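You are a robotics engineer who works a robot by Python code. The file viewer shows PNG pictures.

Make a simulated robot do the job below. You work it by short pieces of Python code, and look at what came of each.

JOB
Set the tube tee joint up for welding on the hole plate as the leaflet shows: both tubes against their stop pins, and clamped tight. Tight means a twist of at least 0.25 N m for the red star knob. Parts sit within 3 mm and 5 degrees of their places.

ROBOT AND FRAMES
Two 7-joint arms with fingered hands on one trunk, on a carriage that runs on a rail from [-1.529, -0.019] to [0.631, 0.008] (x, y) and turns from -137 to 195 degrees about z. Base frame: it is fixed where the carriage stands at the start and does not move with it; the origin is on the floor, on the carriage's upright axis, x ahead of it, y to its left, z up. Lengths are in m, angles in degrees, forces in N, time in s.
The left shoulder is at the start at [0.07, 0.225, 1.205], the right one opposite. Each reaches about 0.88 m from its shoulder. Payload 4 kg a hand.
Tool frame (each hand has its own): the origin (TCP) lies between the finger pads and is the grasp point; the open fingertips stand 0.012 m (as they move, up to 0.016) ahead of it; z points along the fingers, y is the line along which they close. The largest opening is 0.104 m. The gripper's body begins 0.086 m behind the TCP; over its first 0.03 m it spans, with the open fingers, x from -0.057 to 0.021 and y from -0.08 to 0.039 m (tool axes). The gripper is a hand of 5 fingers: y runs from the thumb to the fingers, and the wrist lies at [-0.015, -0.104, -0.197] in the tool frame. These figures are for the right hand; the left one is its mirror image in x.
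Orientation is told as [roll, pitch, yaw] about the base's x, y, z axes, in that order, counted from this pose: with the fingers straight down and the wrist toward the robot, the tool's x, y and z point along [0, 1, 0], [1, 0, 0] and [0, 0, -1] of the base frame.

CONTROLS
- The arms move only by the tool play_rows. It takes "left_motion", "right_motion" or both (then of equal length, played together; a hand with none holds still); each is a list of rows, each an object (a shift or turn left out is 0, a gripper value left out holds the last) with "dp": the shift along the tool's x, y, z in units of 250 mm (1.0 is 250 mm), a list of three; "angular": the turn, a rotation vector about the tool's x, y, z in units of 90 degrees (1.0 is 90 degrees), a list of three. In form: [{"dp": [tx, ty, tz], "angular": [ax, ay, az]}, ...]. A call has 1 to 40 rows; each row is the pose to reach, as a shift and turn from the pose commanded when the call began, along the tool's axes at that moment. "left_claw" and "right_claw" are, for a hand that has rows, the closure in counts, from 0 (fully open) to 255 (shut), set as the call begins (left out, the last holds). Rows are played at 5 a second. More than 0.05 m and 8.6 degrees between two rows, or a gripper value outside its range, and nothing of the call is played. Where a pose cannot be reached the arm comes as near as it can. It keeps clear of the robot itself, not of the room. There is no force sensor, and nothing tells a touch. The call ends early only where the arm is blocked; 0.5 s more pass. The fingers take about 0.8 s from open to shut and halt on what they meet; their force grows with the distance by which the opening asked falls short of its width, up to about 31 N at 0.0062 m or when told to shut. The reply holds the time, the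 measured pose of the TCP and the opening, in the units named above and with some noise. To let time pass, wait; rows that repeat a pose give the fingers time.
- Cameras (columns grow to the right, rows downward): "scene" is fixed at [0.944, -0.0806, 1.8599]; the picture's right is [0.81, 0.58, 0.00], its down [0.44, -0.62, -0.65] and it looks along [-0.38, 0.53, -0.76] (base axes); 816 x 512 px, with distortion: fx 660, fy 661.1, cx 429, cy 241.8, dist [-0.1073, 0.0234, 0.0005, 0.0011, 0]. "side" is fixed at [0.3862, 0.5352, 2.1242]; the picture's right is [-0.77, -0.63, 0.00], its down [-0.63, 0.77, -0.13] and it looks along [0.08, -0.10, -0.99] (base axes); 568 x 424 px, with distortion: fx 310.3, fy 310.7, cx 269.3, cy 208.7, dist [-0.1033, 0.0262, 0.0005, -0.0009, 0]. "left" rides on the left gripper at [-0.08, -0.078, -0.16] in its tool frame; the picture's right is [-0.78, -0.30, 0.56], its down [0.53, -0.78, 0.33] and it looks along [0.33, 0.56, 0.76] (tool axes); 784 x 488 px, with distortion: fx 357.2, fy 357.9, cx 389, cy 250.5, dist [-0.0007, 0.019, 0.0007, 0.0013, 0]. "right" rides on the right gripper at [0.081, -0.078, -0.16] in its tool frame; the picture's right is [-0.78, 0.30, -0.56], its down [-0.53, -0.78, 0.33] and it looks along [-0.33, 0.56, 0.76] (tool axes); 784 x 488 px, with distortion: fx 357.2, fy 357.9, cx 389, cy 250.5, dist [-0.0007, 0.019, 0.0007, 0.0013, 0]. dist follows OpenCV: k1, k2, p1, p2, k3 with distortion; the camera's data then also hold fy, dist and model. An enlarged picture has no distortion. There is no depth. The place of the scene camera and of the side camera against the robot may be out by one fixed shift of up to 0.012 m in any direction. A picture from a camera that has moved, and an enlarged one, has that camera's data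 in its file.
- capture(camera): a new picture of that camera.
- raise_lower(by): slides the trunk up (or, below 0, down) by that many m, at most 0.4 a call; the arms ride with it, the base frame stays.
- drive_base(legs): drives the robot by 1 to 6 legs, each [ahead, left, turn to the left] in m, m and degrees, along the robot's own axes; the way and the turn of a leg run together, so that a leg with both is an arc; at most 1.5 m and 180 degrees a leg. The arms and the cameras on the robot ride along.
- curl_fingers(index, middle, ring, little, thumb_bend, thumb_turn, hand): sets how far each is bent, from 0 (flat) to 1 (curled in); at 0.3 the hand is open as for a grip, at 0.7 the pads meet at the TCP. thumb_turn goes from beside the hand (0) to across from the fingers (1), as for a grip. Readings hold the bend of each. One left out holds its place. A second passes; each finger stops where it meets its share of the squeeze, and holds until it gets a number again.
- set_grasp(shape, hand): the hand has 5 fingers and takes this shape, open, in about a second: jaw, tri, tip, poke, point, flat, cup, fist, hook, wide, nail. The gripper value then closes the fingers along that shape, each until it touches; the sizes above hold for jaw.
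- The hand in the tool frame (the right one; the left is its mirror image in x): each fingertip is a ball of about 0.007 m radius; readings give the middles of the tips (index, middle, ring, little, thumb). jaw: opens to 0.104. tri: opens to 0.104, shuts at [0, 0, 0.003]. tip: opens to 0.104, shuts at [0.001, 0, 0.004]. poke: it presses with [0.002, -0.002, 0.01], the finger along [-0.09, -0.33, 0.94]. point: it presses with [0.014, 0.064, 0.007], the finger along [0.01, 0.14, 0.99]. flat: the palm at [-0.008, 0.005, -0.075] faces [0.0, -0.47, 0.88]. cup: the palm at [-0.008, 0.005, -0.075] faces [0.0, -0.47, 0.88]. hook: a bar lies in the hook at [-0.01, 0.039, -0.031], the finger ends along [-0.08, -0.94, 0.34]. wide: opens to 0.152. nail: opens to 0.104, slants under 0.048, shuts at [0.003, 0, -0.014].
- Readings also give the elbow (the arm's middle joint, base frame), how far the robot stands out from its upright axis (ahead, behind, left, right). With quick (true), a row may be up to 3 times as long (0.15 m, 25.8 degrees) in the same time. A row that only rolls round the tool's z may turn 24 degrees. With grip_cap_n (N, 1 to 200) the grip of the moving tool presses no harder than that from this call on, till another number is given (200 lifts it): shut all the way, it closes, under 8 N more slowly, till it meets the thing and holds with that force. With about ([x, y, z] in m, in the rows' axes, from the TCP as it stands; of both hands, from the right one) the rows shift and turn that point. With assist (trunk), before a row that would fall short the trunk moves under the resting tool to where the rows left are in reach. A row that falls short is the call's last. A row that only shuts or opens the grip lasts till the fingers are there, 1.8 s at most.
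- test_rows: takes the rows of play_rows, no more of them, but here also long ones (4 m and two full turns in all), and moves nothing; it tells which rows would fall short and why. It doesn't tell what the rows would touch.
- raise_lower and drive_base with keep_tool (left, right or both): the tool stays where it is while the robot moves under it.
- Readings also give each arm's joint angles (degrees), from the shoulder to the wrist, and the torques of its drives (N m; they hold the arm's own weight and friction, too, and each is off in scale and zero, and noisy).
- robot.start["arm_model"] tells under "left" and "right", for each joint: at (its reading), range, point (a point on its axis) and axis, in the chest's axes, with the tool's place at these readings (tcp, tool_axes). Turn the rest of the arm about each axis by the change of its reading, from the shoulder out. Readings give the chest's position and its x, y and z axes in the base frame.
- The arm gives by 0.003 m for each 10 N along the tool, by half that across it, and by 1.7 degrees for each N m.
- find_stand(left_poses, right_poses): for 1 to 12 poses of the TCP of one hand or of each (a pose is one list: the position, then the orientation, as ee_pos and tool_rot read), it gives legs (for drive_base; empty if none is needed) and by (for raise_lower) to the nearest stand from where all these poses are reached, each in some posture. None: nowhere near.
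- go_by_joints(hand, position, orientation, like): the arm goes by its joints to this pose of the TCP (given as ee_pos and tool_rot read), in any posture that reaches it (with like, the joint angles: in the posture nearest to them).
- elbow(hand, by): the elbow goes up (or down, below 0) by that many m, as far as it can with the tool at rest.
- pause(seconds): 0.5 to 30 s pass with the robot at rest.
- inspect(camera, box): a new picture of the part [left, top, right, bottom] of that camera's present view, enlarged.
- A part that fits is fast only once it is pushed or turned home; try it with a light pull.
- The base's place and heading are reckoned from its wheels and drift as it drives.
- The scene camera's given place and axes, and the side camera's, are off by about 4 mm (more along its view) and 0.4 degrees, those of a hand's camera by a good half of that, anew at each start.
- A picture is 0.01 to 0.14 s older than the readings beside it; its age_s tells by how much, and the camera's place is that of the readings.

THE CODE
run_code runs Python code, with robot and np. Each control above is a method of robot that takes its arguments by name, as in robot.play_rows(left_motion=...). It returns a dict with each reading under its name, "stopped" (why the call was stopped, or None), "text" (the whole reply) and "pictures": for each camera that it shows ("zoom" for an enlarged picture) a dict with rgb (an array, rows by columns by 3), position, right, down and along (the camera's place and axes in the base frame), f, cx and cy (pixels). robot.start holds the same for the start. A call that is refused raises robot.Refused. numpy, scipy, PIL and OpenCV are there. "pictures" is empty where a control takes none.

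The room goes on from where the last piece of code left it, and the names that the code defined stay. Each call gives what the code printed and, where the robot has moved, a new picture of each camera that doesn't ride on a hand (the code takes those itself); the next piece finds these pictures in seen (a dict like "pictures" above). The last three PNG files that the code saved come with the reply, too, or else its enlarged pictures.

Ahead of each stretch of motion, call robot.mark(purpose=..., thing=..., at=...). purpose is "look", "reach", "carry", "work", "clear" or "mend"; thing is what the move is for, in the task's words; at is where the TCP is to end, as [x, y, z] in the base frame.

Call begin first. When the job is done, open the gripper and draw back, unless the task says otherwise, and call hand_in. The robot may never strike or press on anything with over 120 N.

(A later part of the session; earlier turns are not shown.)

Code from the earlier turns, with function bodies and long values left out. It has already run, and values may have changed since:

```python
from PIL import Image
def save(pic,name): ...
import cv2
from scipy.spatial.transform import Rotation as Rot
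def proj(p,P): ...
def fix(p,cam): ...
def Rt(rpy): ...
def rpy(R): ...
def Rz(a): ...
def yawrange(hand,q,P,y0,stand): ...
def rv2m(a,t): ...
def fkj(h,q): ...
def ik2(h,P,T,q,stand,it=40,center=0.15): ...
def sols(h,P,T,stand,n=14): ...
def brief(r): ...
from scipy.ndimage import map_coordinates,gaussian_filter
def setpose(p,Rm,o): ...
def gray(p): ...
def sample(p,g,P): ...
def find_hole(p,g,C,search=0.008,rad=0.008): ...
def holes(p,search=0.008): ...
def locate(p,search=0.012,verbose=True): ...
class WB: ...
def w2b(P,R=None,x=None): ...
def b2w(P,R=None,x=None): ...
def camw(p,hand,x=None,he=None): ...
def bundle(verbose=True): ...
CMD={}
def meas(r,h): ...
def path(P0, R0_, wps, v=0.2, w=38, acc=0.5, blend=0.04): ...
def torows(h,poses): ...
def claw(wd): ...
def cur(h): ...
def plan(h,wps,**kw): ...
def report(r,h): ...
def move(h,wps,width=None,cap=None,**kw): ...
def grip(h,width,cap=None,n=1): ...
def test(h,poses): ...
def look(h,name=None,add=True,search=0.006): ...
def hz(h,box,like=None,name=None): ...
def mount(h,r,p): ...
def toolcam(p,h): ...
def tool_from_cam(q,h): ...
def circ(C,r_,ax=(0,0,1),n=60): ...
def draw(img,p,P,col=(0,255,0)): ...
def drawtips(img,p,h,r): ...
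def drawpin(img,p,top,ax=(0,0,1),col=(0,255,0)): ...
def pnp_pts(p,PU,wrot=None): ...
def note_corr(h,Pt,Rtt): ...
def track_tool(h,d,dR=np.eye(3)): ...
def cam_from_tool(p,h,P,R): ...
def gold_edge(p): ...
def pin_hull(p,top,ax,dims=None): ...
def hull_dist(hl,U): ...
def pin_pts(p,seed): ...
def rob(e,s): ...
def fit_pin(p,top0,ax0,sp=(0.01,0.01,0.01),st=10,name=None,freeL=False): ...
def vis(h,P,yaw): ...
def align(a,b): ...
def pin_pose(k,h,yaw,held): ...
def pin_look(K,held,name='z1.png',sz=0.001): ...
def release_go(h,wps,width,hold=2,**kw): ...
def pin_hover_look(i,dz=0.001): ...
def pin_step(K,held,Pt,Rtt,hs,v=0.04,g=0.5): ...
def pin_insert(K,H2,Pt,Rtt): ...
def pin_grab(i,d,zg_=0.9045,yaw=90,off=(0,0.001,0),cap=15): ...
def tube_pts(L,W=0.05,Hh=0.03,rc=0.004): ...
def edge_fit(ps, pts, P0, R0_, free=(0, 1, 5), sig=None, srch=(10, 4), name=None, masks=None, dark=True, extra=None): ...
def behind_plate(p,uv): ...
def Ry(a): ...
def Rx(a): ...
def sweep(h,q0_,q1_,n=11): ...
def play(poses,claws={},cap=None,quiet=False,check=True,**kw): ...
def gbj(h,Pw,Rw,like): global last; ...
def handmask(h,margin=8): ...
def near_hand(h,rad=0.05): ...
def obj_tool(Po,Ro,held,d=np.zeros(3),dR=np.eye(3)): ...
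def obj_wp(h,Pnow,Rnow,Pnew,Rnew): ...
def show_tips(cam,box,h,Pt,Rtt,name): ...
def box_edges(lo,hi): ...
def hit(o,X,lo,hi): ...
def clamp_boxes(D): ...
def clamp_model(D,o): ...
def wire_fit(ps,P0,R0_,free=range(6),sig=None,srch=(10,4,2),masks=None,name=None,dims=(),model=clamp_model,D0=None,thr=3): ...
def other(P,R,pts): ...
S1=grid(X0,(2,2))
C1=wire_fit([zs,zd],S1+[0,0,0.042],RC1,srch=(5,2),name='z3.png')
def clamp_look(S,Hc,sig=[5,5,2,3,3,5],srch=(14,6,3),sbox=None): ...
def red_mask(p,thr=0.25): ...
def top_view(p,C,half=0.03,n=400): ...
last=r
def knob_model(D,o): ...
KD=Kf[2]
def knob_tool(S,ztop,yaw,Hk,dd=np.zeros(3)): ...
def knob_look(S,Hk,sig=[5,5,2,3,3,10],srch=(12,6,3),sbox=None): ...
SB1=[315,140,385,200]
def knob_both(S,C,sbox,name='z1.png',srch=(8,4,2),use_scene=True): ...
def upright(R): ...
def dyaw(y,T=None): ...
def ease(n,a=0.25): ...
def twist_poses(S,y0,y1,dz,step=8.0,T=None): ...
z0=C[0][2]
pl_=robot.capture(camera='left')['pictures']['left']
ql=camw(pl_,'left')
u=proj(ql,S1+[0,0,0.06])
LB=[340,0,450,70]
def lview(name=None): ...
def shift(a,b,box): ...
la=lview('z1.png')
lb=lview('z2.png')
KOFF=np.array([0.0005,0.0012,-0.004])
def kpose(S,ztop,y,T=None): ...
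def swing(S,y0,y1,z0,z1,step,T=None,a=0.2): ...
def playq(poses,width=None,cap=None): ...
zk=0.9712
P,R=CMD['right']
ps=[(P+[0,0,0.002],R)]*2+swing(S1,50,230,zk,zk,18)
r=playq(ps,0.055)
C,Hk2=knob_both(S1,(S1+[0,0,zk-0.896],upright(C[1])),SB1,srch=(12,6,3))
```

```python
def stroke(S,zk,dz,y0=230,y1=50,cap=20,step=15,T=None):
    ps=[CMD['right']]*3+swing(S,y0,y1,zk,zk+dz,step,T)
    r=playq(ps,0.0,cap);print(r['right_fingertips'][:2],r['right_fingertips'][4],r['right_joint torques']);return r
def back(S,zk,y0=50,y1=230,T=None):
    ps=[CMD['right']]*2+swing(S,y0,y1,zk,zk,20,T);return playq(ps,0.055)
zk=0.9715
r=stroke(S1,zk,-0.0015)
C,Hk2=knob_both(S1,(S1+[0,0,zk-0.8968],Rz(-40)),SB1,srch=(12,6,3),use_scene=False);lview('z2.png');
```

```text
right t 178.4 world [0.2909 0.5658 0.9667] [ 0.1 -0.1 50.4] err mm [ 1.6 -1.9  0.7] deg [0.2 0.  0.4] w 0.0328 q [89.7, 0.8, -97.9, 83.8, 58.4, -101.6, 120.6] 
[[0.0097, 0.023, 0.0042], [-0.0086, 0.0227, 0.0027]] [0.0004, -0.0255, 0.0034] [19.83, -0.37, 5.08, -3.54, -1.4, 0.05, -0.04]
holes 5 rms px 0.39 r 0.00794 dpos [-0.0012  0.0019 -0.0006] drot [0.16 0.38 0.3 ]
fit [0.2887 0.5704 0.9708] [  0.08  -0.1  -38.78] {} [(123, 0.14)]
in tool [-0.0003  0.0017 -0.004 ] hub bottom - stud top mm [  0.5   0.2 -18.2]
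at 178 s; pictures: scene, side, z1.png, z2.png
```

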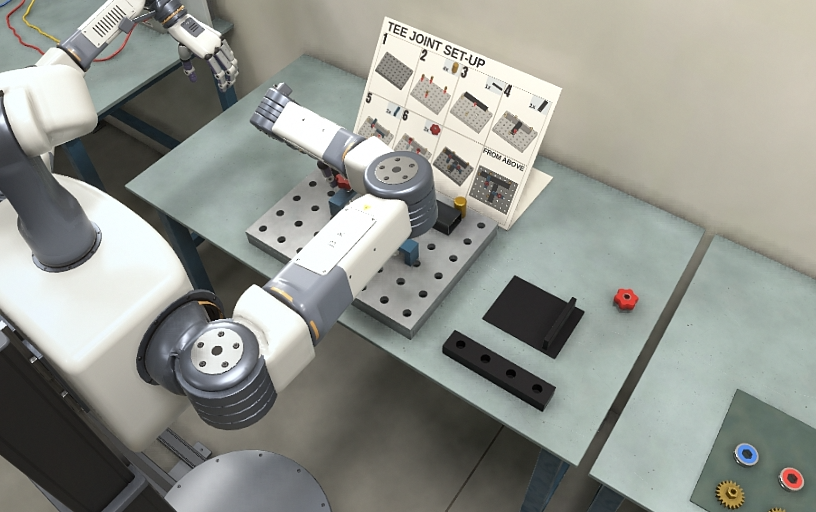

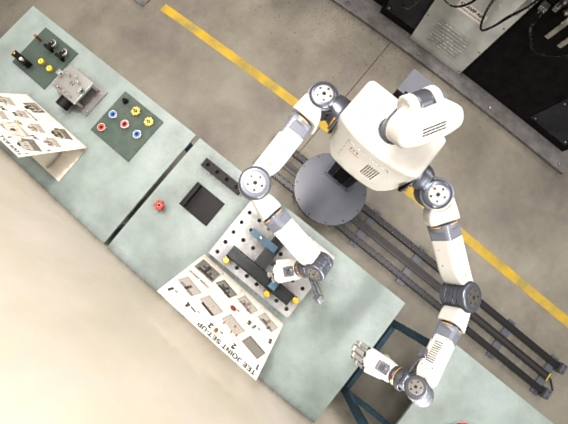

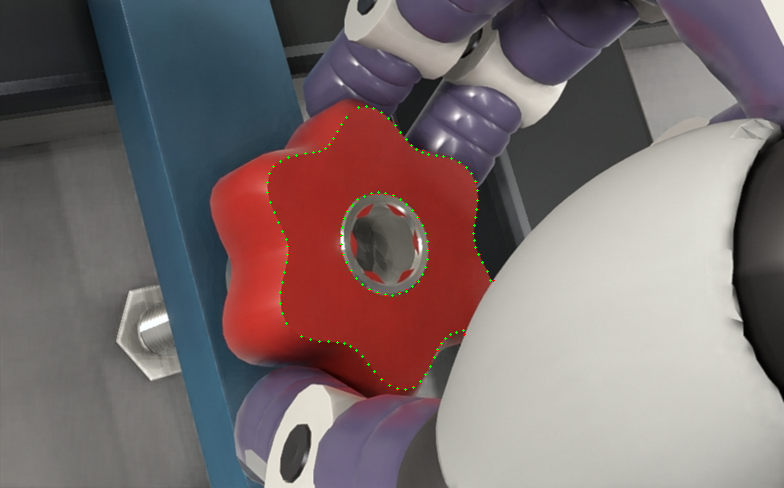

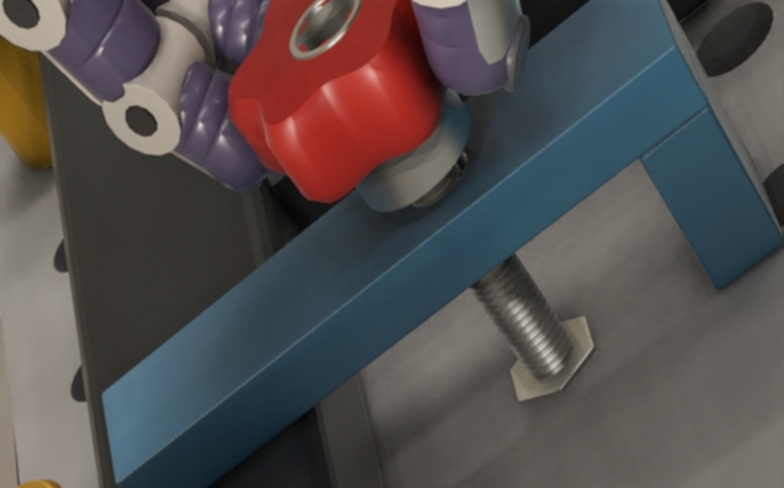

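```python
def kyaw_in_hand(H): 
    a=Rot.from_matrix(H[1]).as_euler('xyz',degrees=True)[2];return (a+30)%60-30
def kmeasure(S,zk,yaw_guess,sbox,scene):
    import io,contextlib
    with contextlib.redirect_stdout(io.StringIO()):
        C,H=knob_both(S,(np.array([S[0],S[1],zk]),Rz(yaw_guess)),sbox,srch=(12,6,3),use_scene=scene)
    y=Rot.from_matrix(C[1]).as_euler('xyz',degrees=True)
    print('   knob z',round(C[0][2],4),'xy off',((C[0]-S)[:2]*1e3).round(1),'rot',y.round(1),'in hand',H[0],round(kyaw_in_hand(H),1));return C,H
zk=0.9708
for i in range(3):
    back(S1,zk)
    C,H=kmeasure(S1,zk,-40,SB1,True);zk=(zk+C[0][2])/2
    if abs(kyaw_in_hand(H))>6:break
    stroke(S1,zk,-0.0009);zk-=0.00075
    C,H=kmeasure(S1,zk,-40,SB1,False);lview('z2.png')
    if abs(kyaw_in_hand(H))>4:break
```

```text
right t 182.5 world [0.2873 0.5666 0.9668] [  -0.1   -0.5 -130.1] err mm [-1.6 -1.7 -0.1] deg [-0.3  0.4 -0.1] w 0.0554 q [83.0, 1.2, -84.5, 45.5, 118.1, -92.9, -96.4] 
   knob z 0.9709 xy off [-0.2  0.2] rot [ -0.1   0.  -39.2] in hand [ 0.0011  0.0006 -0.0036] -0.8
right t 187.1 world [0.2911 0.5653 0.9661] [-0.1  0.2 50.4] err mm [ 1.8 -2.4  0.1] deg [-0.2  0.1  0.4] w 0.0329 q [91.4, 0.4, -100.5, 83.7, 60.8, -99.7, 121.9] 
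[[0.0079, 0.0239, 0.0043], [-0.0094, 0.0235, 0.0023]] [0.0003, -0.0265, 0.0029] [19.25, -0.93, 5.05, -2.92, -1.05, 0.35, -0.01]
   knob z 0.9703 xy off [1.  0.4] rot [ -0.1   0.1 -37.7] in hand [ 0.0004  0.0019 -0.0042] -0.7
right t 191.2 world [0.2889 0.5662 0.9686] [  -0.    -0.5 -129.9] err mm [ 0.  -2.1  2.4] deg [-0.4  0.3  0.1] w 0.0553 q [83.2, 1.3, -84.6, 45.6, 118.2, -93.2, -96.6] 
   knob z 0.9701 xy off [-0.2  0.2] rot [ -0.   -0.2 -39.1] in hand [ 0.0001  0.0012 -0.0035] -0.5
right t 195.9 world [0.2907 0.5662 0.9659] [ 0.2 -0.  50. ] err mm [ 1.4 -1.5  0.6] deg [ 0.2  0.2 -0. ] w 0.0331 q [90.0, 0.7, -98.2, 83.7, 59.0, -101.4, 121.2] 
[[0.0094, 0.0239, 0.004], [-0.0091, 0.0224, 0.003]] [0.0002, -0.026, 0.0026] [18.69, -1.09, 4.55, -2.76, -0.74, 0.1, -0.2]
   knob z 0.9693 xy off [0.4 0.1] rot [  0.1  -0.  -38.8] in hand [ 0.0001  0.0015 -0.0038] -1.0
right t 199.8 world [0.2891 0.5663 0.9657] [   0.1   -0.6 -129.7] err mm [ 0.2 -2.   0.3] deg [-0.5  0.3  0.3] w 0.0559 q [81.9, 1.0, -82.2, 45.2, 115.8, -94.2, -96.3] 
   knob z 0.9696 xy off [-0.6  0.1] rot [ -0.1   0.  -39.5] in hand [-0.0006  0.0014 -0.0035] -0.2
right t 204.4 world [0.2896 0.5661 0.9651] [ 0.5 -0.  49.9] err mm [ 0.3 -1.6  0.5] deg [ 0.4  0.4 -0.1] w 0.0312 q [88.3, 0.8, -96.7, 83.5, 56.8, -102.6, 120.6] 
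[[0.0084, 0.025, 0.0046], [-0.0103, 0.0231, 0.0036]] [-0.0005, -0.0268, 0.0024] [19.47, -1.25, 5.03, -2.7, -1.15, 0.24, -0.13]
   knob z 0.9689 xy off [0.7 0.2] rot [ -0.2   0.  -39.3] in hand [-0.0006  0.0017 -0.0038] -0.2
at 204 s; pictures: scene, side, z1.png, z2.png
```

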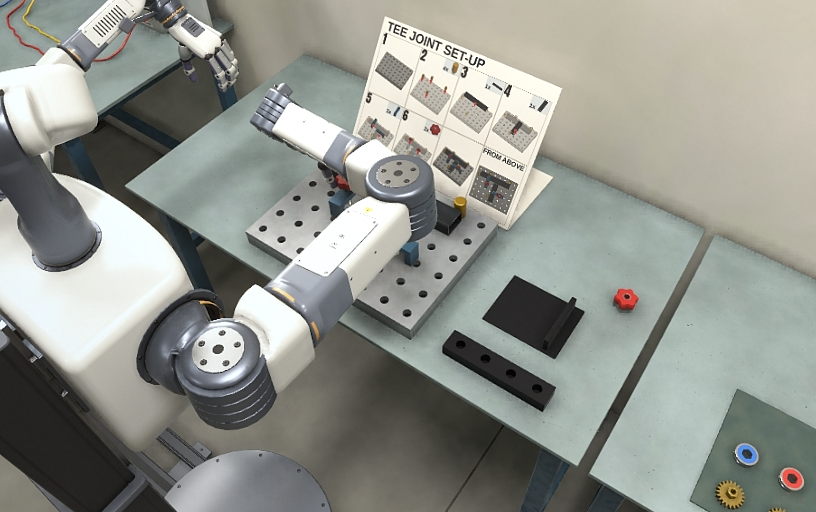

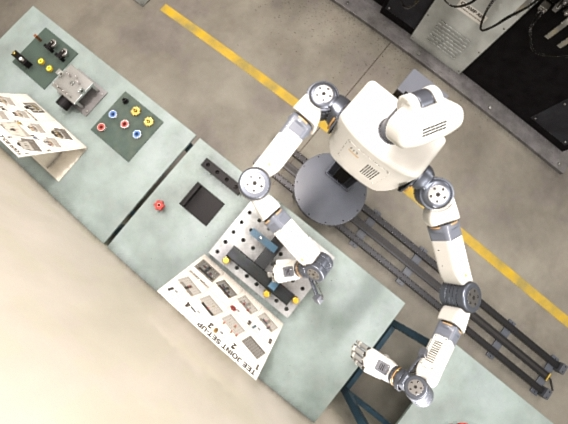

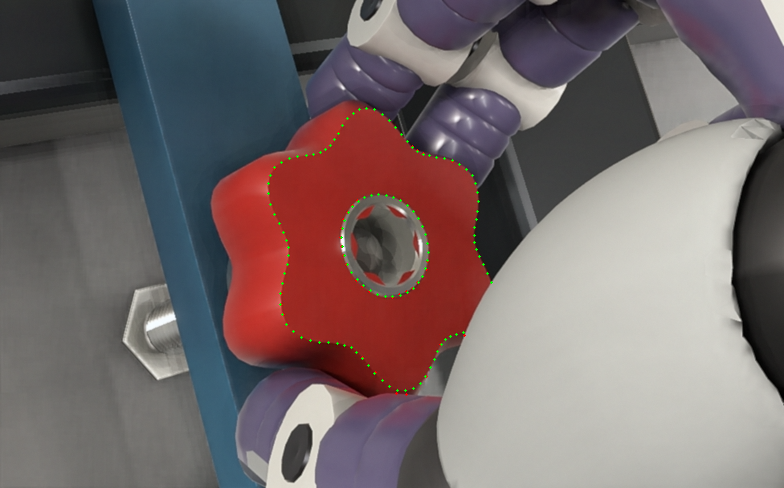

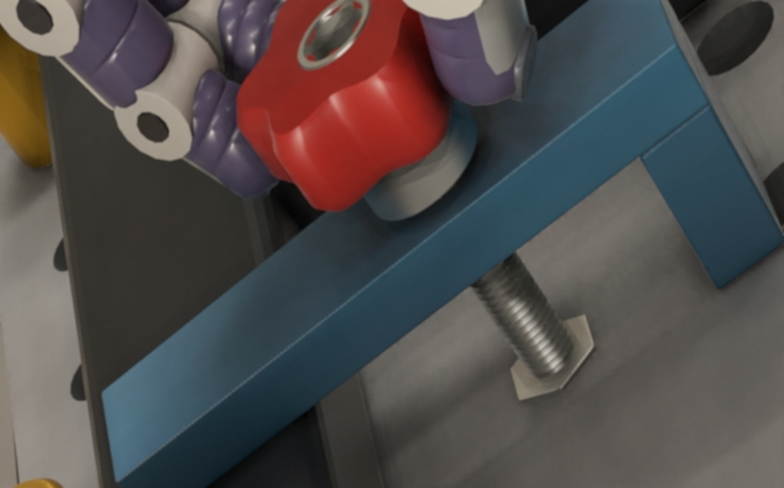

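```python
lz=lview()
def knobmask(p,u): return np.hypot(u[0]-350,u[1]-80)<175 or (u[1]<200 and u[0]<300)
Cl=wire_fit([lz],C1[0],C1[1],sig=[8,8,3,0.3,0.3,1],masks=[knobmask],srch=(25,10,4,2),name='z1.png')
img=lz['rgb'].copy()
for g,col in((0,(0,255,0)),(0.002,(255,255,0)),(0.004,(255,128,0))):draw(img,lz,circ(Cl[0]+(S1-C1[0])*[1,1,0]+[0,0,g],0.010),col)
Image.fromarray(cv2.resize(img[60:280,300:540],None,fx=3,fy=3,interpolation=cv2.INTER_CUBIC)).save('z2.png')
```

```text
fit [0.2928 0.5665 0.9387] [ 0.48  0.53 91.25] {} [(124, 0.23)]
at 204 s; pictures: z1.png, z2.png
```

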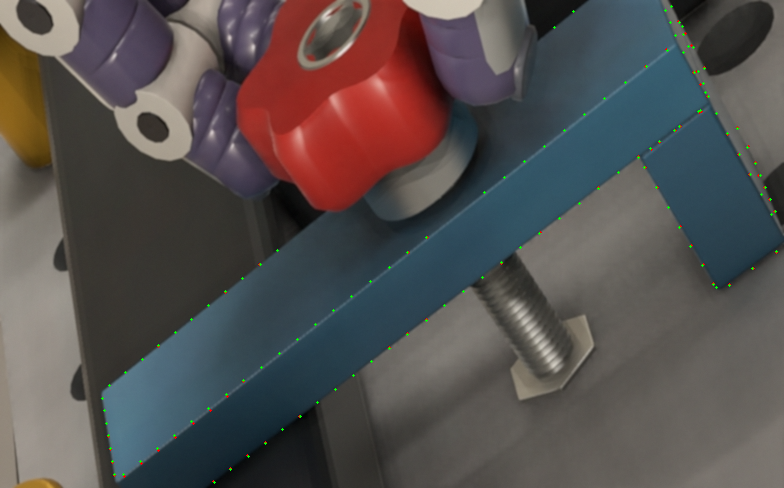

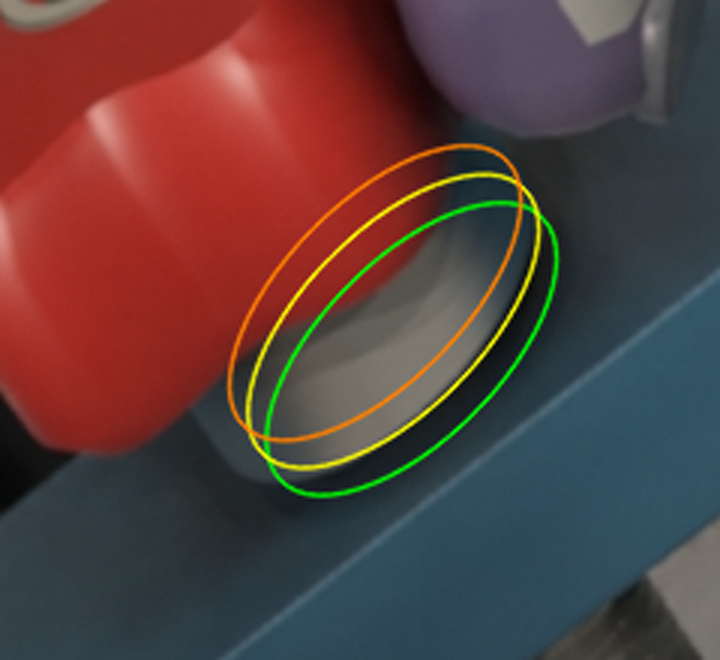

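```python
zk=0.9688
for i in range(2):
    back(S1,zk)
    C,H=kmeasure(S1,zk,-40,SB1,True);zk=(zk+C[0][2])/2
    if abs(kyaw_in_hand(H))>6:break
    stroke(S1,zk,-0.0009);zk-=0.00075
    C,H=kmeasure(S1,zk,-40,SB1,False)
    if abs(kyaw_in_hand(H))>4:break
def gapview():
    lz=lview();Cl2=wire_fit([lz],*Cl,sig=[8,8,3,0.3,0.3,1],masks=[knobmask],srch=(12,4,2))
    img=lz['rgb'].copy();big=cv2.resize(img[60:280,300:540],None,fx=3,fy=3,interpolation=cv2.INTER_CUBIC);raw=big.copy()
    pz=dict(lz);pz['f']=lz['f']*3;pz['cx']=(lz['cx']-300)*3+1;pz['cy']=(lz['cy']-60)*3+1
    for g,col in((0,(0,255,0)),(0.002,(255,255,0))):draw(big,pz,circ(Cl2[0]+(S1-C1[0])*[1,1,0]+[0,0.0005,g],0.0105),col)
    Image.fromarray(np.concatenate([raw,big],1)).save('z2.png')
gapview()
```

```text
right t 208.2 world [0.2887 0.5679 0.9654] [  -0.1   -0.2 -130.1] err mm [-0.2 -0.4  0.6] deg [-0.1  0.2 -0.1] w 0.0555 q [83.1, 1.3, -84.7, 45.7, 118.1, -92.8, -96.3] 
   knob z 0.9685 xy off [-0.3  0.3] rot [ -0.1  -0.  -39.8] in hand [ 0.0006  0.0013 -0.004 ] -0.2
right t 213.2 world [0.2908 0.5658 0.9638] [ 0.1 -0.  50.3] err mm [ 1.5 -1.8 -0. ] deg [0.1 0.1 0.3] w 0.0336 q [91.4, 0.6, -99.7, 84.0, 60.5, -100.3, 121.6] 
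[[0.0081, 0.0231, 0.0041], [-0.0106, 0.023, 0.0031]] [-0.0005, -0.0258, 0.0015] [19.5, -1.14, 5.08, -3.27, -0.95, 0.05, -0.14]
   knob z 0.9684 xy off [1.9 1.4] rot [ -1.3   0.2 -37.7] in hand [ 0.0001  0.0018 -0.0041] -0.8
right t 217.3 world [0.2899 0.567  0.9639] [  -0.2   -0.4 -129.8] err mm [ 1.  -1.2 -0.1] deg [-0.1  0.4  0.2] w 0.0548 q [82.5, 1.5, -83.2, 46.0, 116.9, -93.5, -96.2] 
   knob z 0.9678 xy off [-0.2  0.3] rot [ -0.2  -0.  -39. ] in hand [-0.0007  0.0018 -0.0047] -0.8
right t 222.0 world [0.2897 0.5671 0.9636] [ 0.1  0.5 50. ] err mm [ 0.4 -0.5  0.6] deg [-0.3  0.4 -0. ] w 0.0328 q [89.1, 0.8, -97.2, 83.4, 58.1, -102.0, 120.3] 
[[0.0094, 0.0234, 0.0041], [-0.0093, 0.0237, 0.0046]] [0.0003, -0.0264, 0.0027] [19.81, -0.11, 4.96, -2.94, -0.79, -0.37, -0.16]
   knob z 0.9671 xy off [0.3 0.1] rot [  0.1   0.  -36.5] in hand [-0.001   0.0017 -0.0046] -2.6
fit [0.2926 0.5666 0.9387] [ 0.52  0.55 91.2 ] {} [(119, 0.29)]
at 222 s; pictures: scene, side, z1.png, z2.png
```

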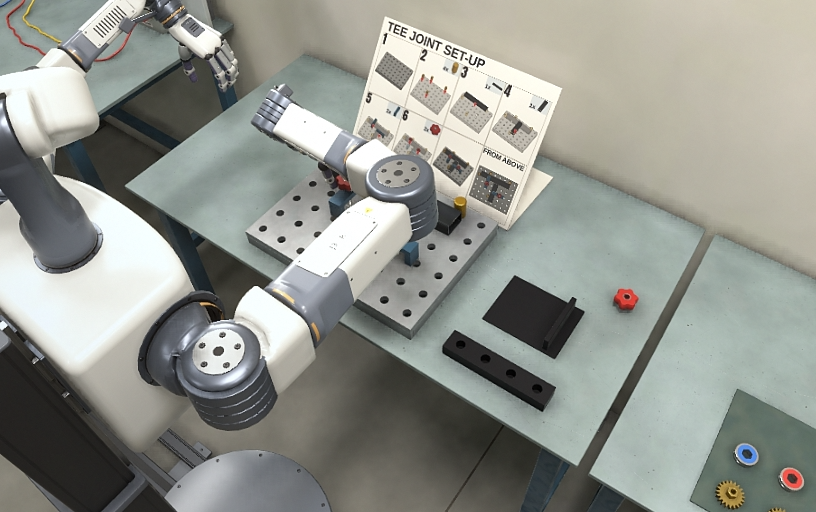

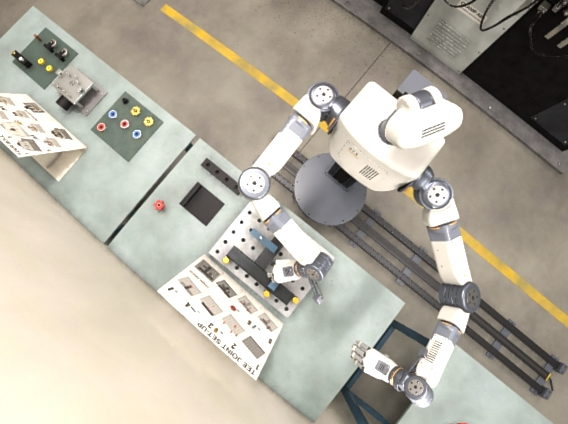

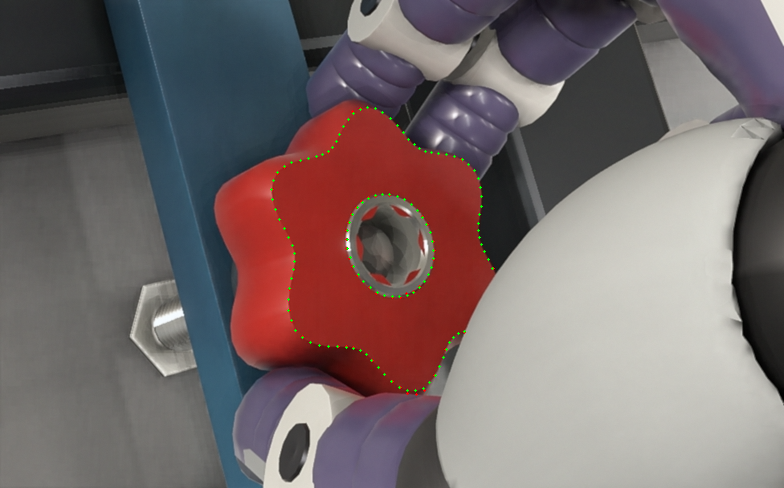

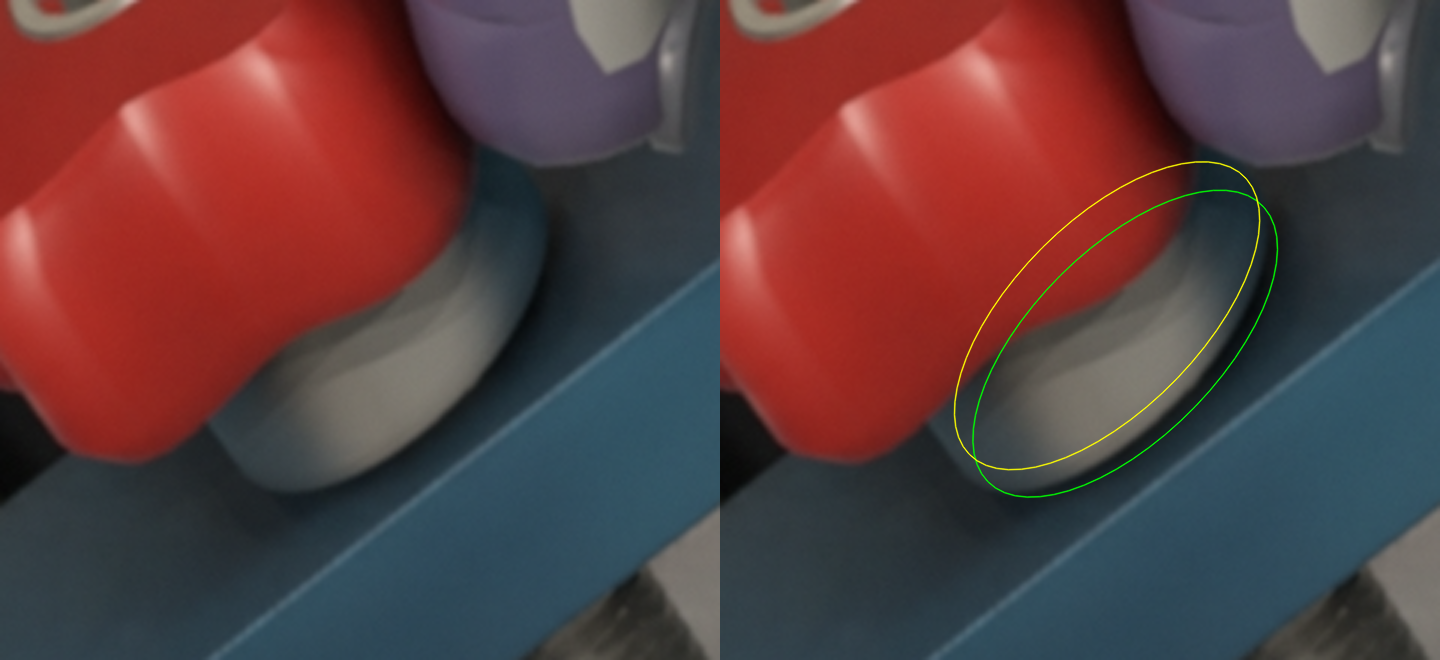

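```python
zk=0.9671
back(S1,zk,50,232)
C,H=kmeasure(S1,zk,-38,SB1,True)
ky=Rot.from_matrix(C[1]).as_euler('xyz',degrees=True)[2]
stroke(S1,zk,-0.0004,232,142,cap=200,step=12);zk-=0.0004
C,H=kmeasure(S1,zk,ky-90,SB1,False)
if abs(kyaw_in_hand(H))<4:
    r=playq(swing(S1,142,52,zk,zk-0.0004,12));print(r['right_fingertips'],r['right_joint torques']);zk-=0.0004
    C,H=kmeasure(S1,zk,ky,SB1,False)
gapview()
```

```text
Traceback (most recent call last):
  File "code90", line 3, in <module>
    back(S1,zk,50,232)
    ~~~~^^^^^^^^^^^^^^
  File "code86", line 6, in back
    ps=[CMD['right']]*2+swing(S,y0,y1,zk,zk,20,T);return playq(ps,0.055)
                                                         ~~~~~^^^^^^^^^^
  File "code85", line 13, in playq
    if 'every row is in reach' not in t: raise RuntimeError('NOT PLAYED: '+t[:400])
                                         ^^^^^^^^^^^^^^^^^^^^^^^^^^^^^^^^^^^^^^^^^^
RuntimeError: NOT PLAYED: right hand would fall short: row 13 (row 13: the arm would meet the robot's body; short by 0.0 m and 100.0 degrees; another posture of the arm reaches the last pose; with assist the robot looks for a place from which the rows are in reach)
right fingertips at the last pose, as now bent (base frame): [[0.282, 0.543, 0.957], [0.267, 0.553, 0.957], [0.272, 0.586, 1.027], [0.263, 0.594, 1.032], [0.304
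at 222 s; pictures: scene, side
```

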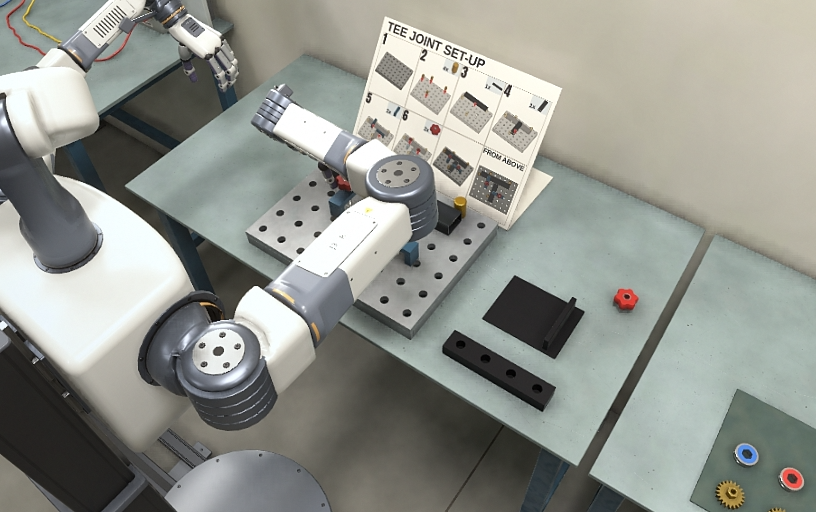

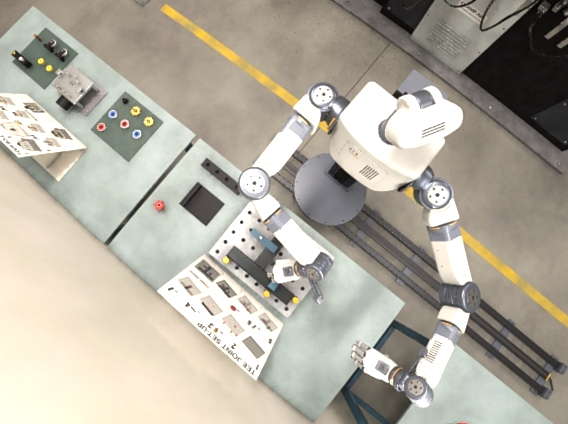

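```python
def torows(h,poses):
    P0,R0_=CMD[h];out=[];prev=np.zeros(3)
    for P,R in poses:
        v=Rot.from_matrix(R0_.T@R).as_rotvec(degrees=True);n=np.linalg.norm(v)
        if n>90:
            v2=v-360*v/n
            if np.linalg.norm(v2-prev)<np.linalg.norm(v-prev):v=v2
        prev=v;out.append({'dp':(R0_.T@(P-P0)/0.25).tolist(),'angular':(v/90).tolist()})
    return out
zk=0.9671
back(S1,zk,50,230)
C,H=kmeasure(S1,zk,-38,SB1,True)
ky=Rot.from_matrix(C[1]).as_euler('xyz',degrees=True)[2]
stroke(S1,zk,-0.0004,230,140,cap=200,step=12);zk-=0.0004
C,H=kmeasure(S1,zk,ky-90,SB1,False)
if abs(kyaw_in_hand(H))<5:
    r=playq(swing(S1,140,50,zk,zk-0.0004,12));print(r['right_fingertips'],r['right_joint torques']);zk-=0.0004
    C,H=kmeasure(S1,zk,ky,SB1,False)
gapview()
```

```text
right t 226.1 world [0.2896 0.5671 0.9644] [  -0.1   -0.4 -129.8] err mm [ 0.7 -1.2  1.2] deg [-0.2  0.4  0.2] w 0.0551 q [82.3, 1.3, -83.3, 45.5, 116.8, -93.4, -96.5] 
   knob z 0.9672 xy off [-0.3  0.3] rot [ -0.2   0.  -37.2] in hand [-0.0006  0.0014 -0.0029] -2.5
right t 229.7 world [0.2889 0.5657 0.9637] [  0.1  -0.  140.1] err mm [-0.7 -2.5  0.9] deg [-0.   0.1  0.1] w 0.0289 q [90.3, 22.3, -99.0, 94.6, 72.0, -47.3, 29.1] 
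[[0.0103, 0.0216, 0.0041], [-0.0094, 0.0232, 0.0031]] [-0.0011, -0.0262, 0.0029] [20.64, 0.28, 5.79, -3.39, -0.81, 0.55, -0.23]
   knob z 0.967 xy off [0.1 0.3] rot [  -0.1    0.  -124.1] in hand [-0.0012  0.0015 -0.0042] -5.2
fit [0.293  0.5665 0.9384] [ 0.44  0.55 91.24] {} [(118, 0.34)]
at 230 s; pictures: scene, side, z1.png, z2.png
```

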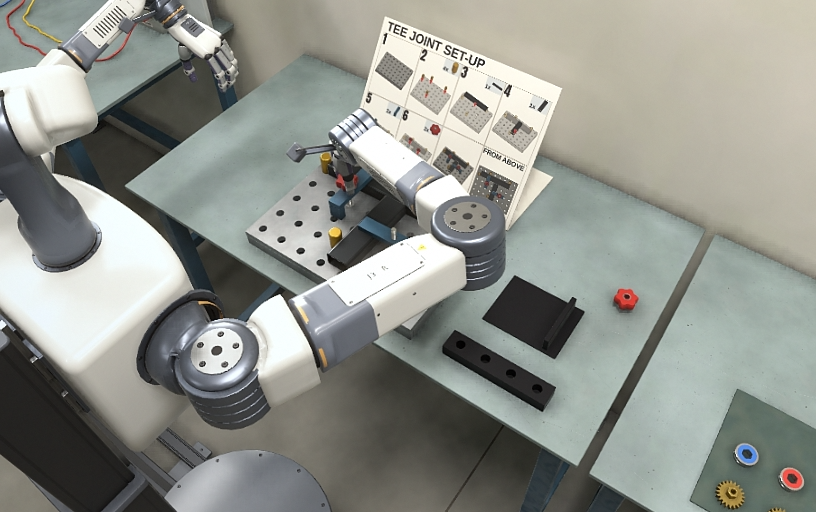

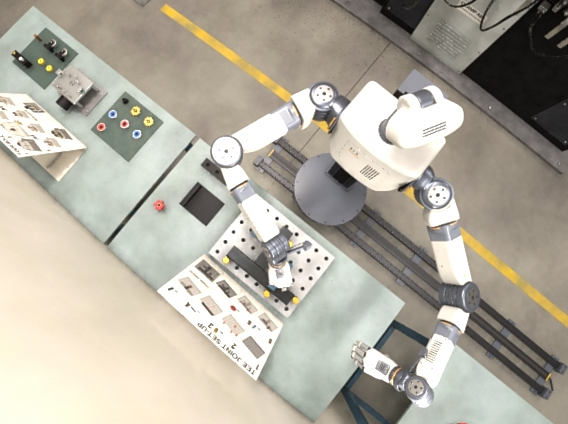

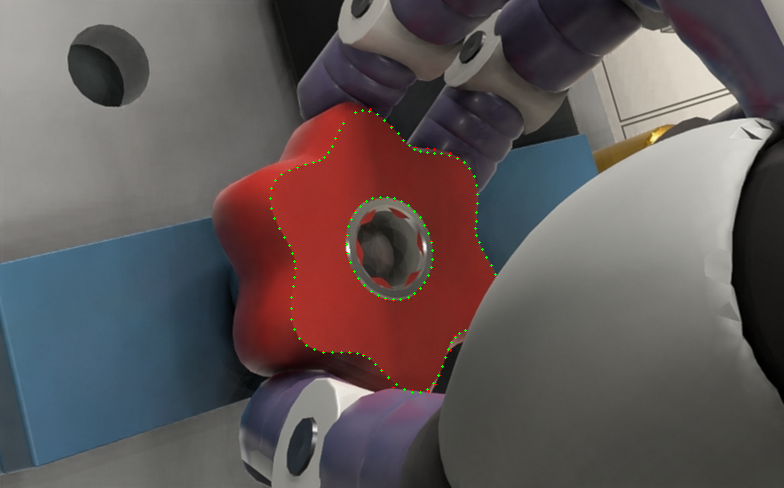

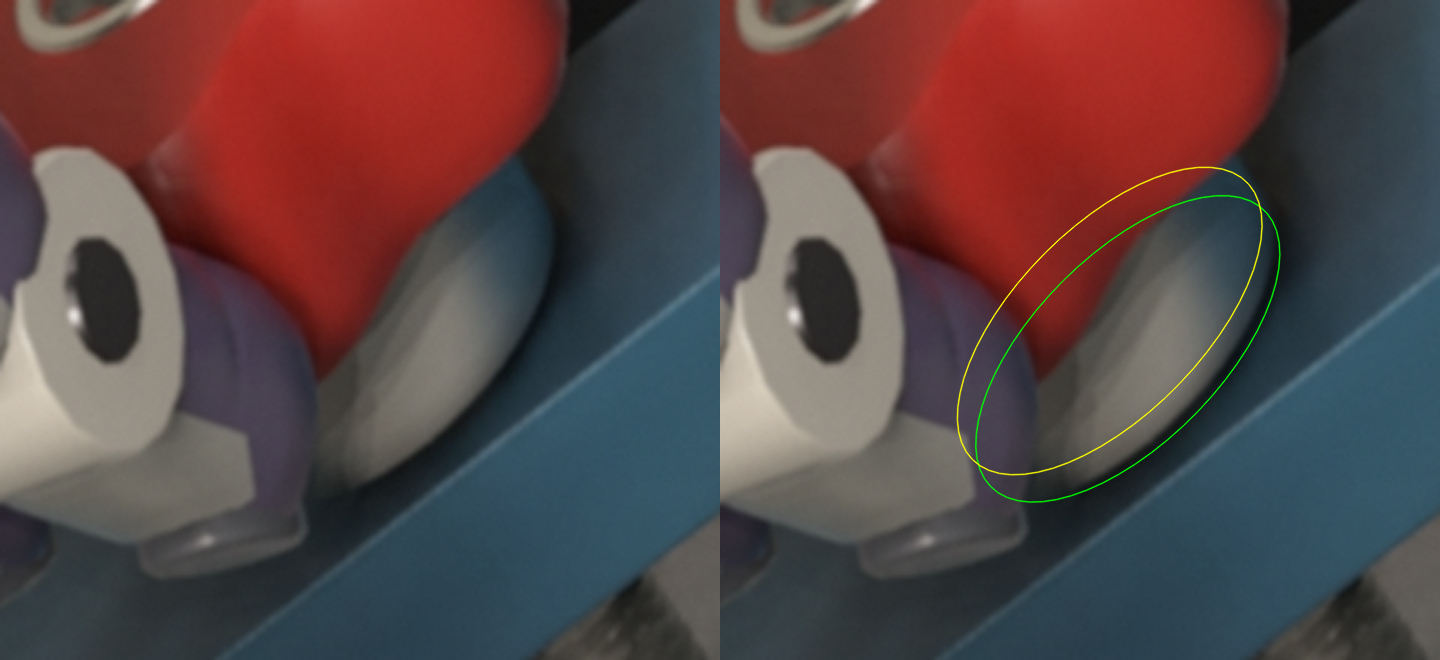

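```python
ky=-124.1;y=140
for i in range(2):
    r=playq(swing(S1,y,y-45,zk,zk-0.0002,9));y-=45;zk-=0.0002;print(r['right_fingertips'][:2],r['right_fingertips'][4],r['right_joint torques'])
    C,H=kmeasure(S1,zk,ky-38,SB1,False);k2=Rot.from_matrix(C[1]).as_euler('xyz',degrees=True)[2];tn=(ky-k2)%360;print('   knob turned',round(tn,1));ky=k2
    if tn<38:break
gapview()
```

```text
right t 231.3 world [0.2891 0.5666 0.9628] [ 0.1  0.2 95.4] err mm [-0.5 -1.   0.3] deg [-0.2  0.1  0.4] w 0.0283 q [89.8, 14.5, -98.1, 98.1, 51.1, -76.0, 84.9] 
[[0.008, 0.024, 0.0033], [-0.0086, 0.0229, 0.0037]] [0.0014, -0.0256, 0.0027] [19.13, -0.18, 4.81, -2.34, -0.48, -0.24, -0.41]
   knob z 0.9667 xy off [0.4 0.3] rot [  -0.3   -0.  -172.6] in hand [-0.0005  0.0019 -0.0037] -2.0
   knob turned 48.5
right t 233.1 world [0.2891 0.5673 0.9637] [-0.2  0.3 49.9] err mm [-0.2 -0.4  1.4] deg [-0.3  0.1 -0.1] w 0.0281 q [86.6, 0.8, -95.0, 83.0, 55.3, -103.8, 119.2] 
[[0.0087, 0.0225, 0.0043], [-0.0086, 0.0229, 0.0037]] [-0.0012, -0.0259, 0.003] [18.91, -0.03, 3.76, -1.7, -0.42, -0.82, -0.21]
   knob z 0.9715 xy off [-2.9 -0.6] rot [ -7.2  -0.7 155.5] in hand [ 0.0053 -0.0004 -0.0083] -15.6
   knob turned 31.9
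fit [0.2916 0.5677 0.939 ] [ 0.63  0.53 91.33] {} [(120, 0.31)]
at 233 s; pictures: scene, side, z1.png, z2.png
```

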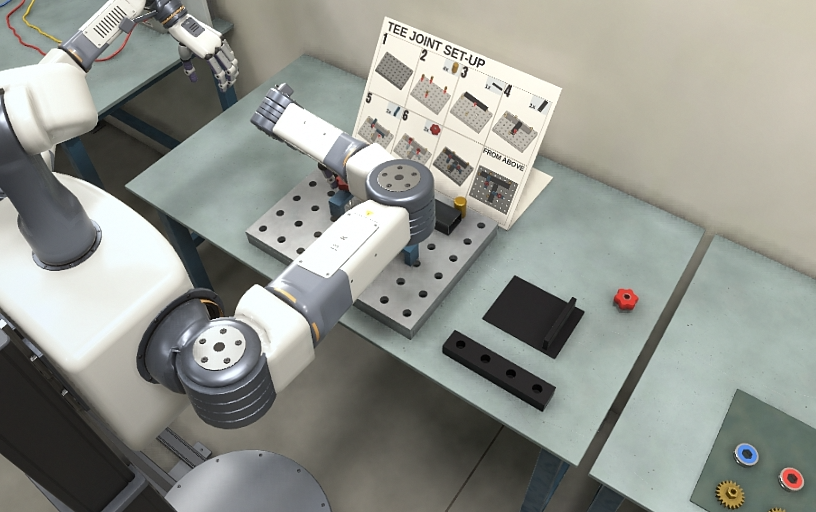

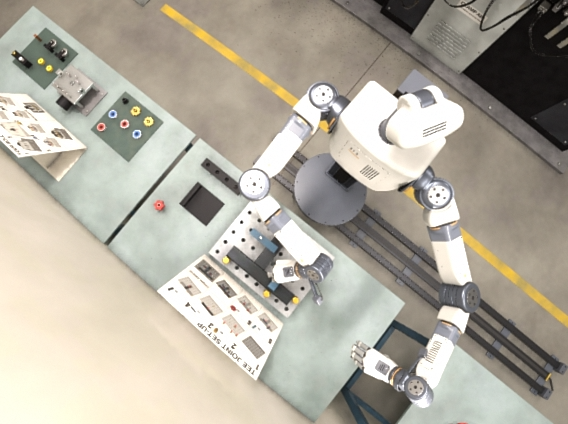

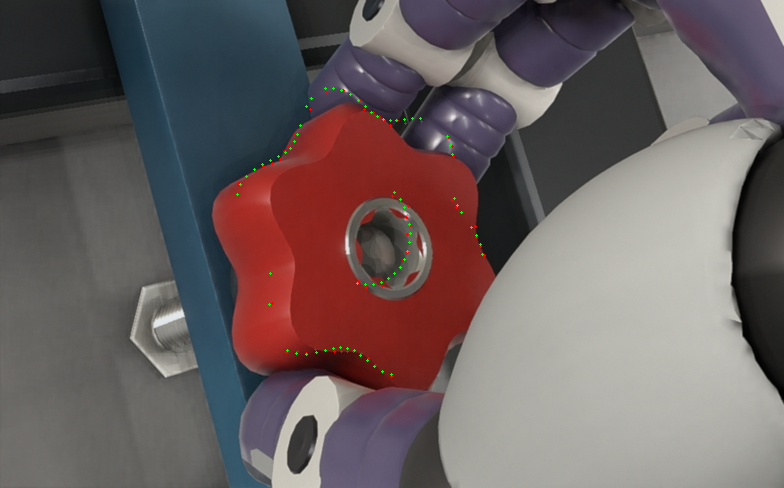

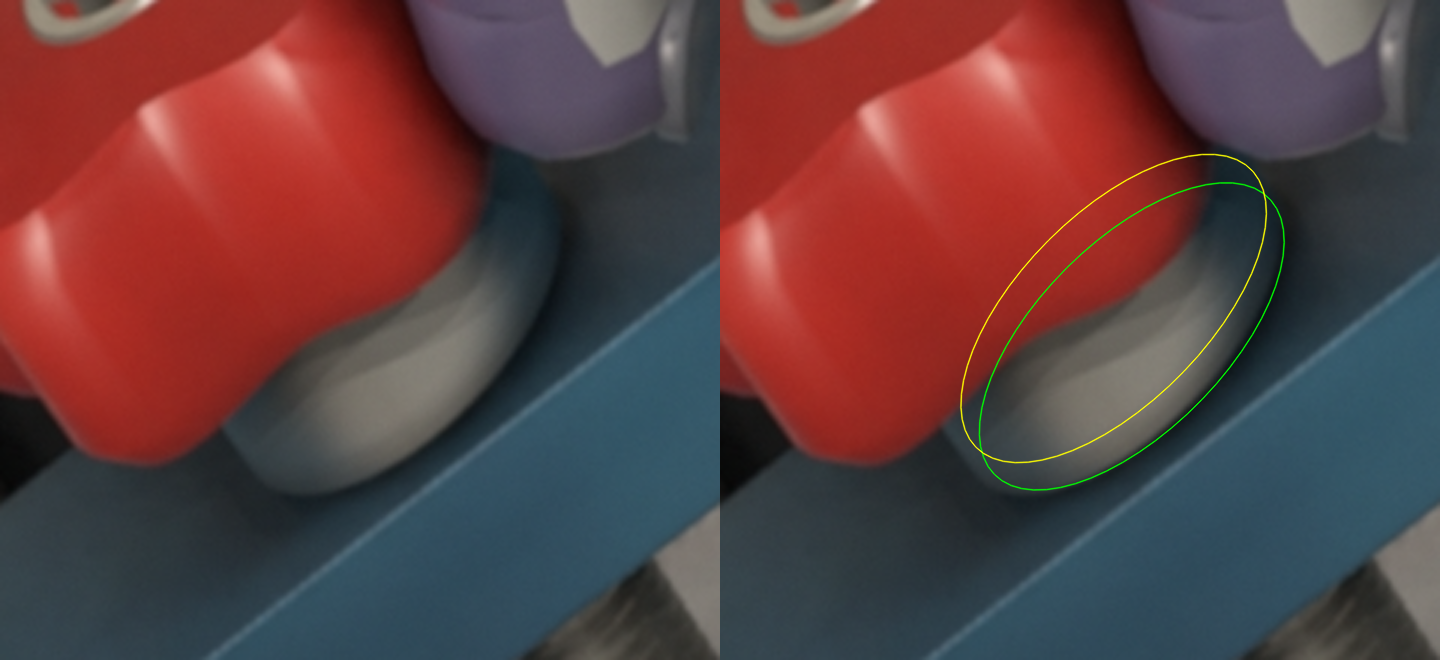

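```python
import io,contextlib
def kin(name='z1.png'):
    zg=toolcam(hz('right',[310,245,470,375]),'right');m=red_mask(zg,0.2);best=None
    mk=handmask('right',10);X=np.array([s[0] for s in knob_model(KD,0)[0]])
    im=cv2.GaussianBlur(zg['rgb'].astype(np.float32),(0,0),2.0);G=np.sqrt(np.sqrt(sum(cv2.Sobel(im[...,c_],cv2.CV_32F,1,0)**2+cv2.Sobel(im[...,c_],cv2.CV_32F,0,1)**2 for c_ in range(3))))
    cand=[]
    for a in range(-30,30,3):
        R=Rz(a)@np.diag([1,-1,-1.])
        for dx in np.arange(-0.004,0.0041,0.0005):
            for dy in np.arange(-0.002,0.0046,0.0005):
                P=np.array([dx,dy,-0.004]);uv=proj(zg,P+X@R.T);cand.append((map_coordinates(G,[uv[:,1],uv[:,0]],order=1).mean(),a,dx,dy))
    _,a,dx,dy=max(cand)
    with contextlib.redirect_stdout(io.StringIO()):
        H=wire_fit([zg],np.array([dx,dy,-0.004]),Rz(a)@np.diag([1,-1,-1.]),sig=[3,3,2,1,1,10],model=knob_model,D0=KD,masks=[mk],name=name,srch=(8,4,3),thr=1.0)
    yh=rpy(b2w(*meas(last,'right'))[1])[2]%360;lag=-kyaw_in_hand(H)
    print('   hand yaw',round(yh,1),'knob in hand',H[0],'lag',round(lag,1),'tips',last['right_fingertips'][:2],last['right_fingertips'][4],'tq',last['right_joint torques']);return lag
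lag=kin()
zk=0.9663
back(S1,zk,50,230);lag0=kin()
stroke(S1,zk,-0.0002,230,185,cap=200,step=9);y=185;lag=kin()
while lag<8 and y>60:
    playq(swing(S1,y,y-45,zk-0.0002,zk-0.0002,9));y-=45;lag=kin()
gapview()
```

```text
hand yaw 49.9 knob in hand [-0.0014  0.0017 -0.0037] lag 4.5 tips [[0.0087, 0.0225, 0.0043], [-0.0086, 0.0229, 0.0037]] [-0.0012, -0.0259, 0.003] tq [18.91, -0.03, 3.76, -1.7, -0.42, -0.82, -0.21]
right t 236.9 world [0.2887 0.5675 0.9636] [  -0.1   -0.4 -129.8] err mm [-0.2 -0.8  1.2] deg [-0.2  0.4  0.2] w 0.0551 q [81.7, 1.0, -82.8, 45.0, 115.9, -93.4, -96.8] 
   hand yaw 230.2 knob in hand [ 0.0001  0.0019 -0.0039] lag 4.3 tips [[0.0083, 0.0348, 0.0039], [-0.0081, 0.0342, 0.0044]] [0.0003, -0.0365, 0.003] tq [22.37, -1.15, 2.92, -1.28, 0.49, -0.2, -0.25]
right t 239.9 world [0.2894 0.5667 0.9626] [   0.4   -0.2 -174.9] err mm [ 0.5 -1.8  0.4] deg [-0.4  0.2  0.1] w 0.0287 q [79.9, 17.6, -84.3, 74.7, 105.7, -62.3, -45.9] 
[[0.0101, 0.0237, 0.0037], [-0.0103, 0.0231, 0.0038]] [0.0, -0.0259, 0.0032] [20.82, -0.5, 5.33, -1.13, 0.44, 0.71, -0.17]
   hand yaw 185.1 knob in hand [-0.0003  0.0016 -0.0042] lag 4.5 tips [[0.0101, 0.0237, 0.0037], [-0.0103, 0.0231, 0.0038]] [0.0, -0.0259, 0.0032] tq [20.82, -0.5, 5.33, -1.13, 0.44, 0.71, -0.17]
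right t 241.6 world [0.2898 0.5665 0.9625] [  0.1   0.2 140. ] err mm [ 0.2 -1.6  0.3] deg [-0.2 -0.1 -0. ] w 0.0287 q [87.0, 22.6, -96.4, 94.4, 69.5, -48.9, 28.5] 
   hand yaw 140.0 knob in hand [-0.0003  0.0017 -0.0043] lag 4.6 tips [[0.0088, 0.0222, 0.0043], [-0.0103, 0.0231, 0.0038]] [-0.0003, -0.0247, 0.0027] tq [20.24, -0.61, 5.78, -2.73, -0.29, 0.47, -0.31]
right t 243.9 world [0.2899 0.5662 0.9624] [-0.2 -0.  95.3] err mm [ 0.3 -1.5  0.3] deg [ 0.1 -0.2  0.3] w 0.0278 q [87.6, 14.3, -96.9, 97.9, 48.9, -77.1, 84.5] 
   hand yaw 95.3 knob in hand [-0.0005  0.0019 -0.0041] lag 7.8 tips [[0.0088, 0.0222, 0.0043], [-0.0068, 0.024, 0.0034]] [-0.0004, -0.0253, 0.0028] tq [18.0, -0.57, 4.64, -1.12, -0.15, 0.13, -0.22]
right t 245.4 world [0.29   0.5651 0.9628] [-0.1 -0.1 50.4] err mm [ 0.7 -2.5  0.7] deg [ 0.  -0.1  0.4] w 0.0278 q [85.3, 0.9, -93.5, 83.4, 53.1, -105.0, 118.3] 
   hand yaw 50.4 knob in hand [-0.0002  0.0019 -0.0039] lag 7.6 tips [[0.0088, 0.0222, 0.0043], [-0.0068, 0.024, 0.0034]] [-0.0004, -0.0253, 0.0028] tq [19.29, -2.1, 5.07, -1.56, -0.58, 0.2, -0.08]
fit [0.2916 0.5673 0.938 ] [ 0.51  0.55 91.24] {} [(123, 0.25)]
at 245 s; pictures: scene, side, z1.png, z2.png
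```

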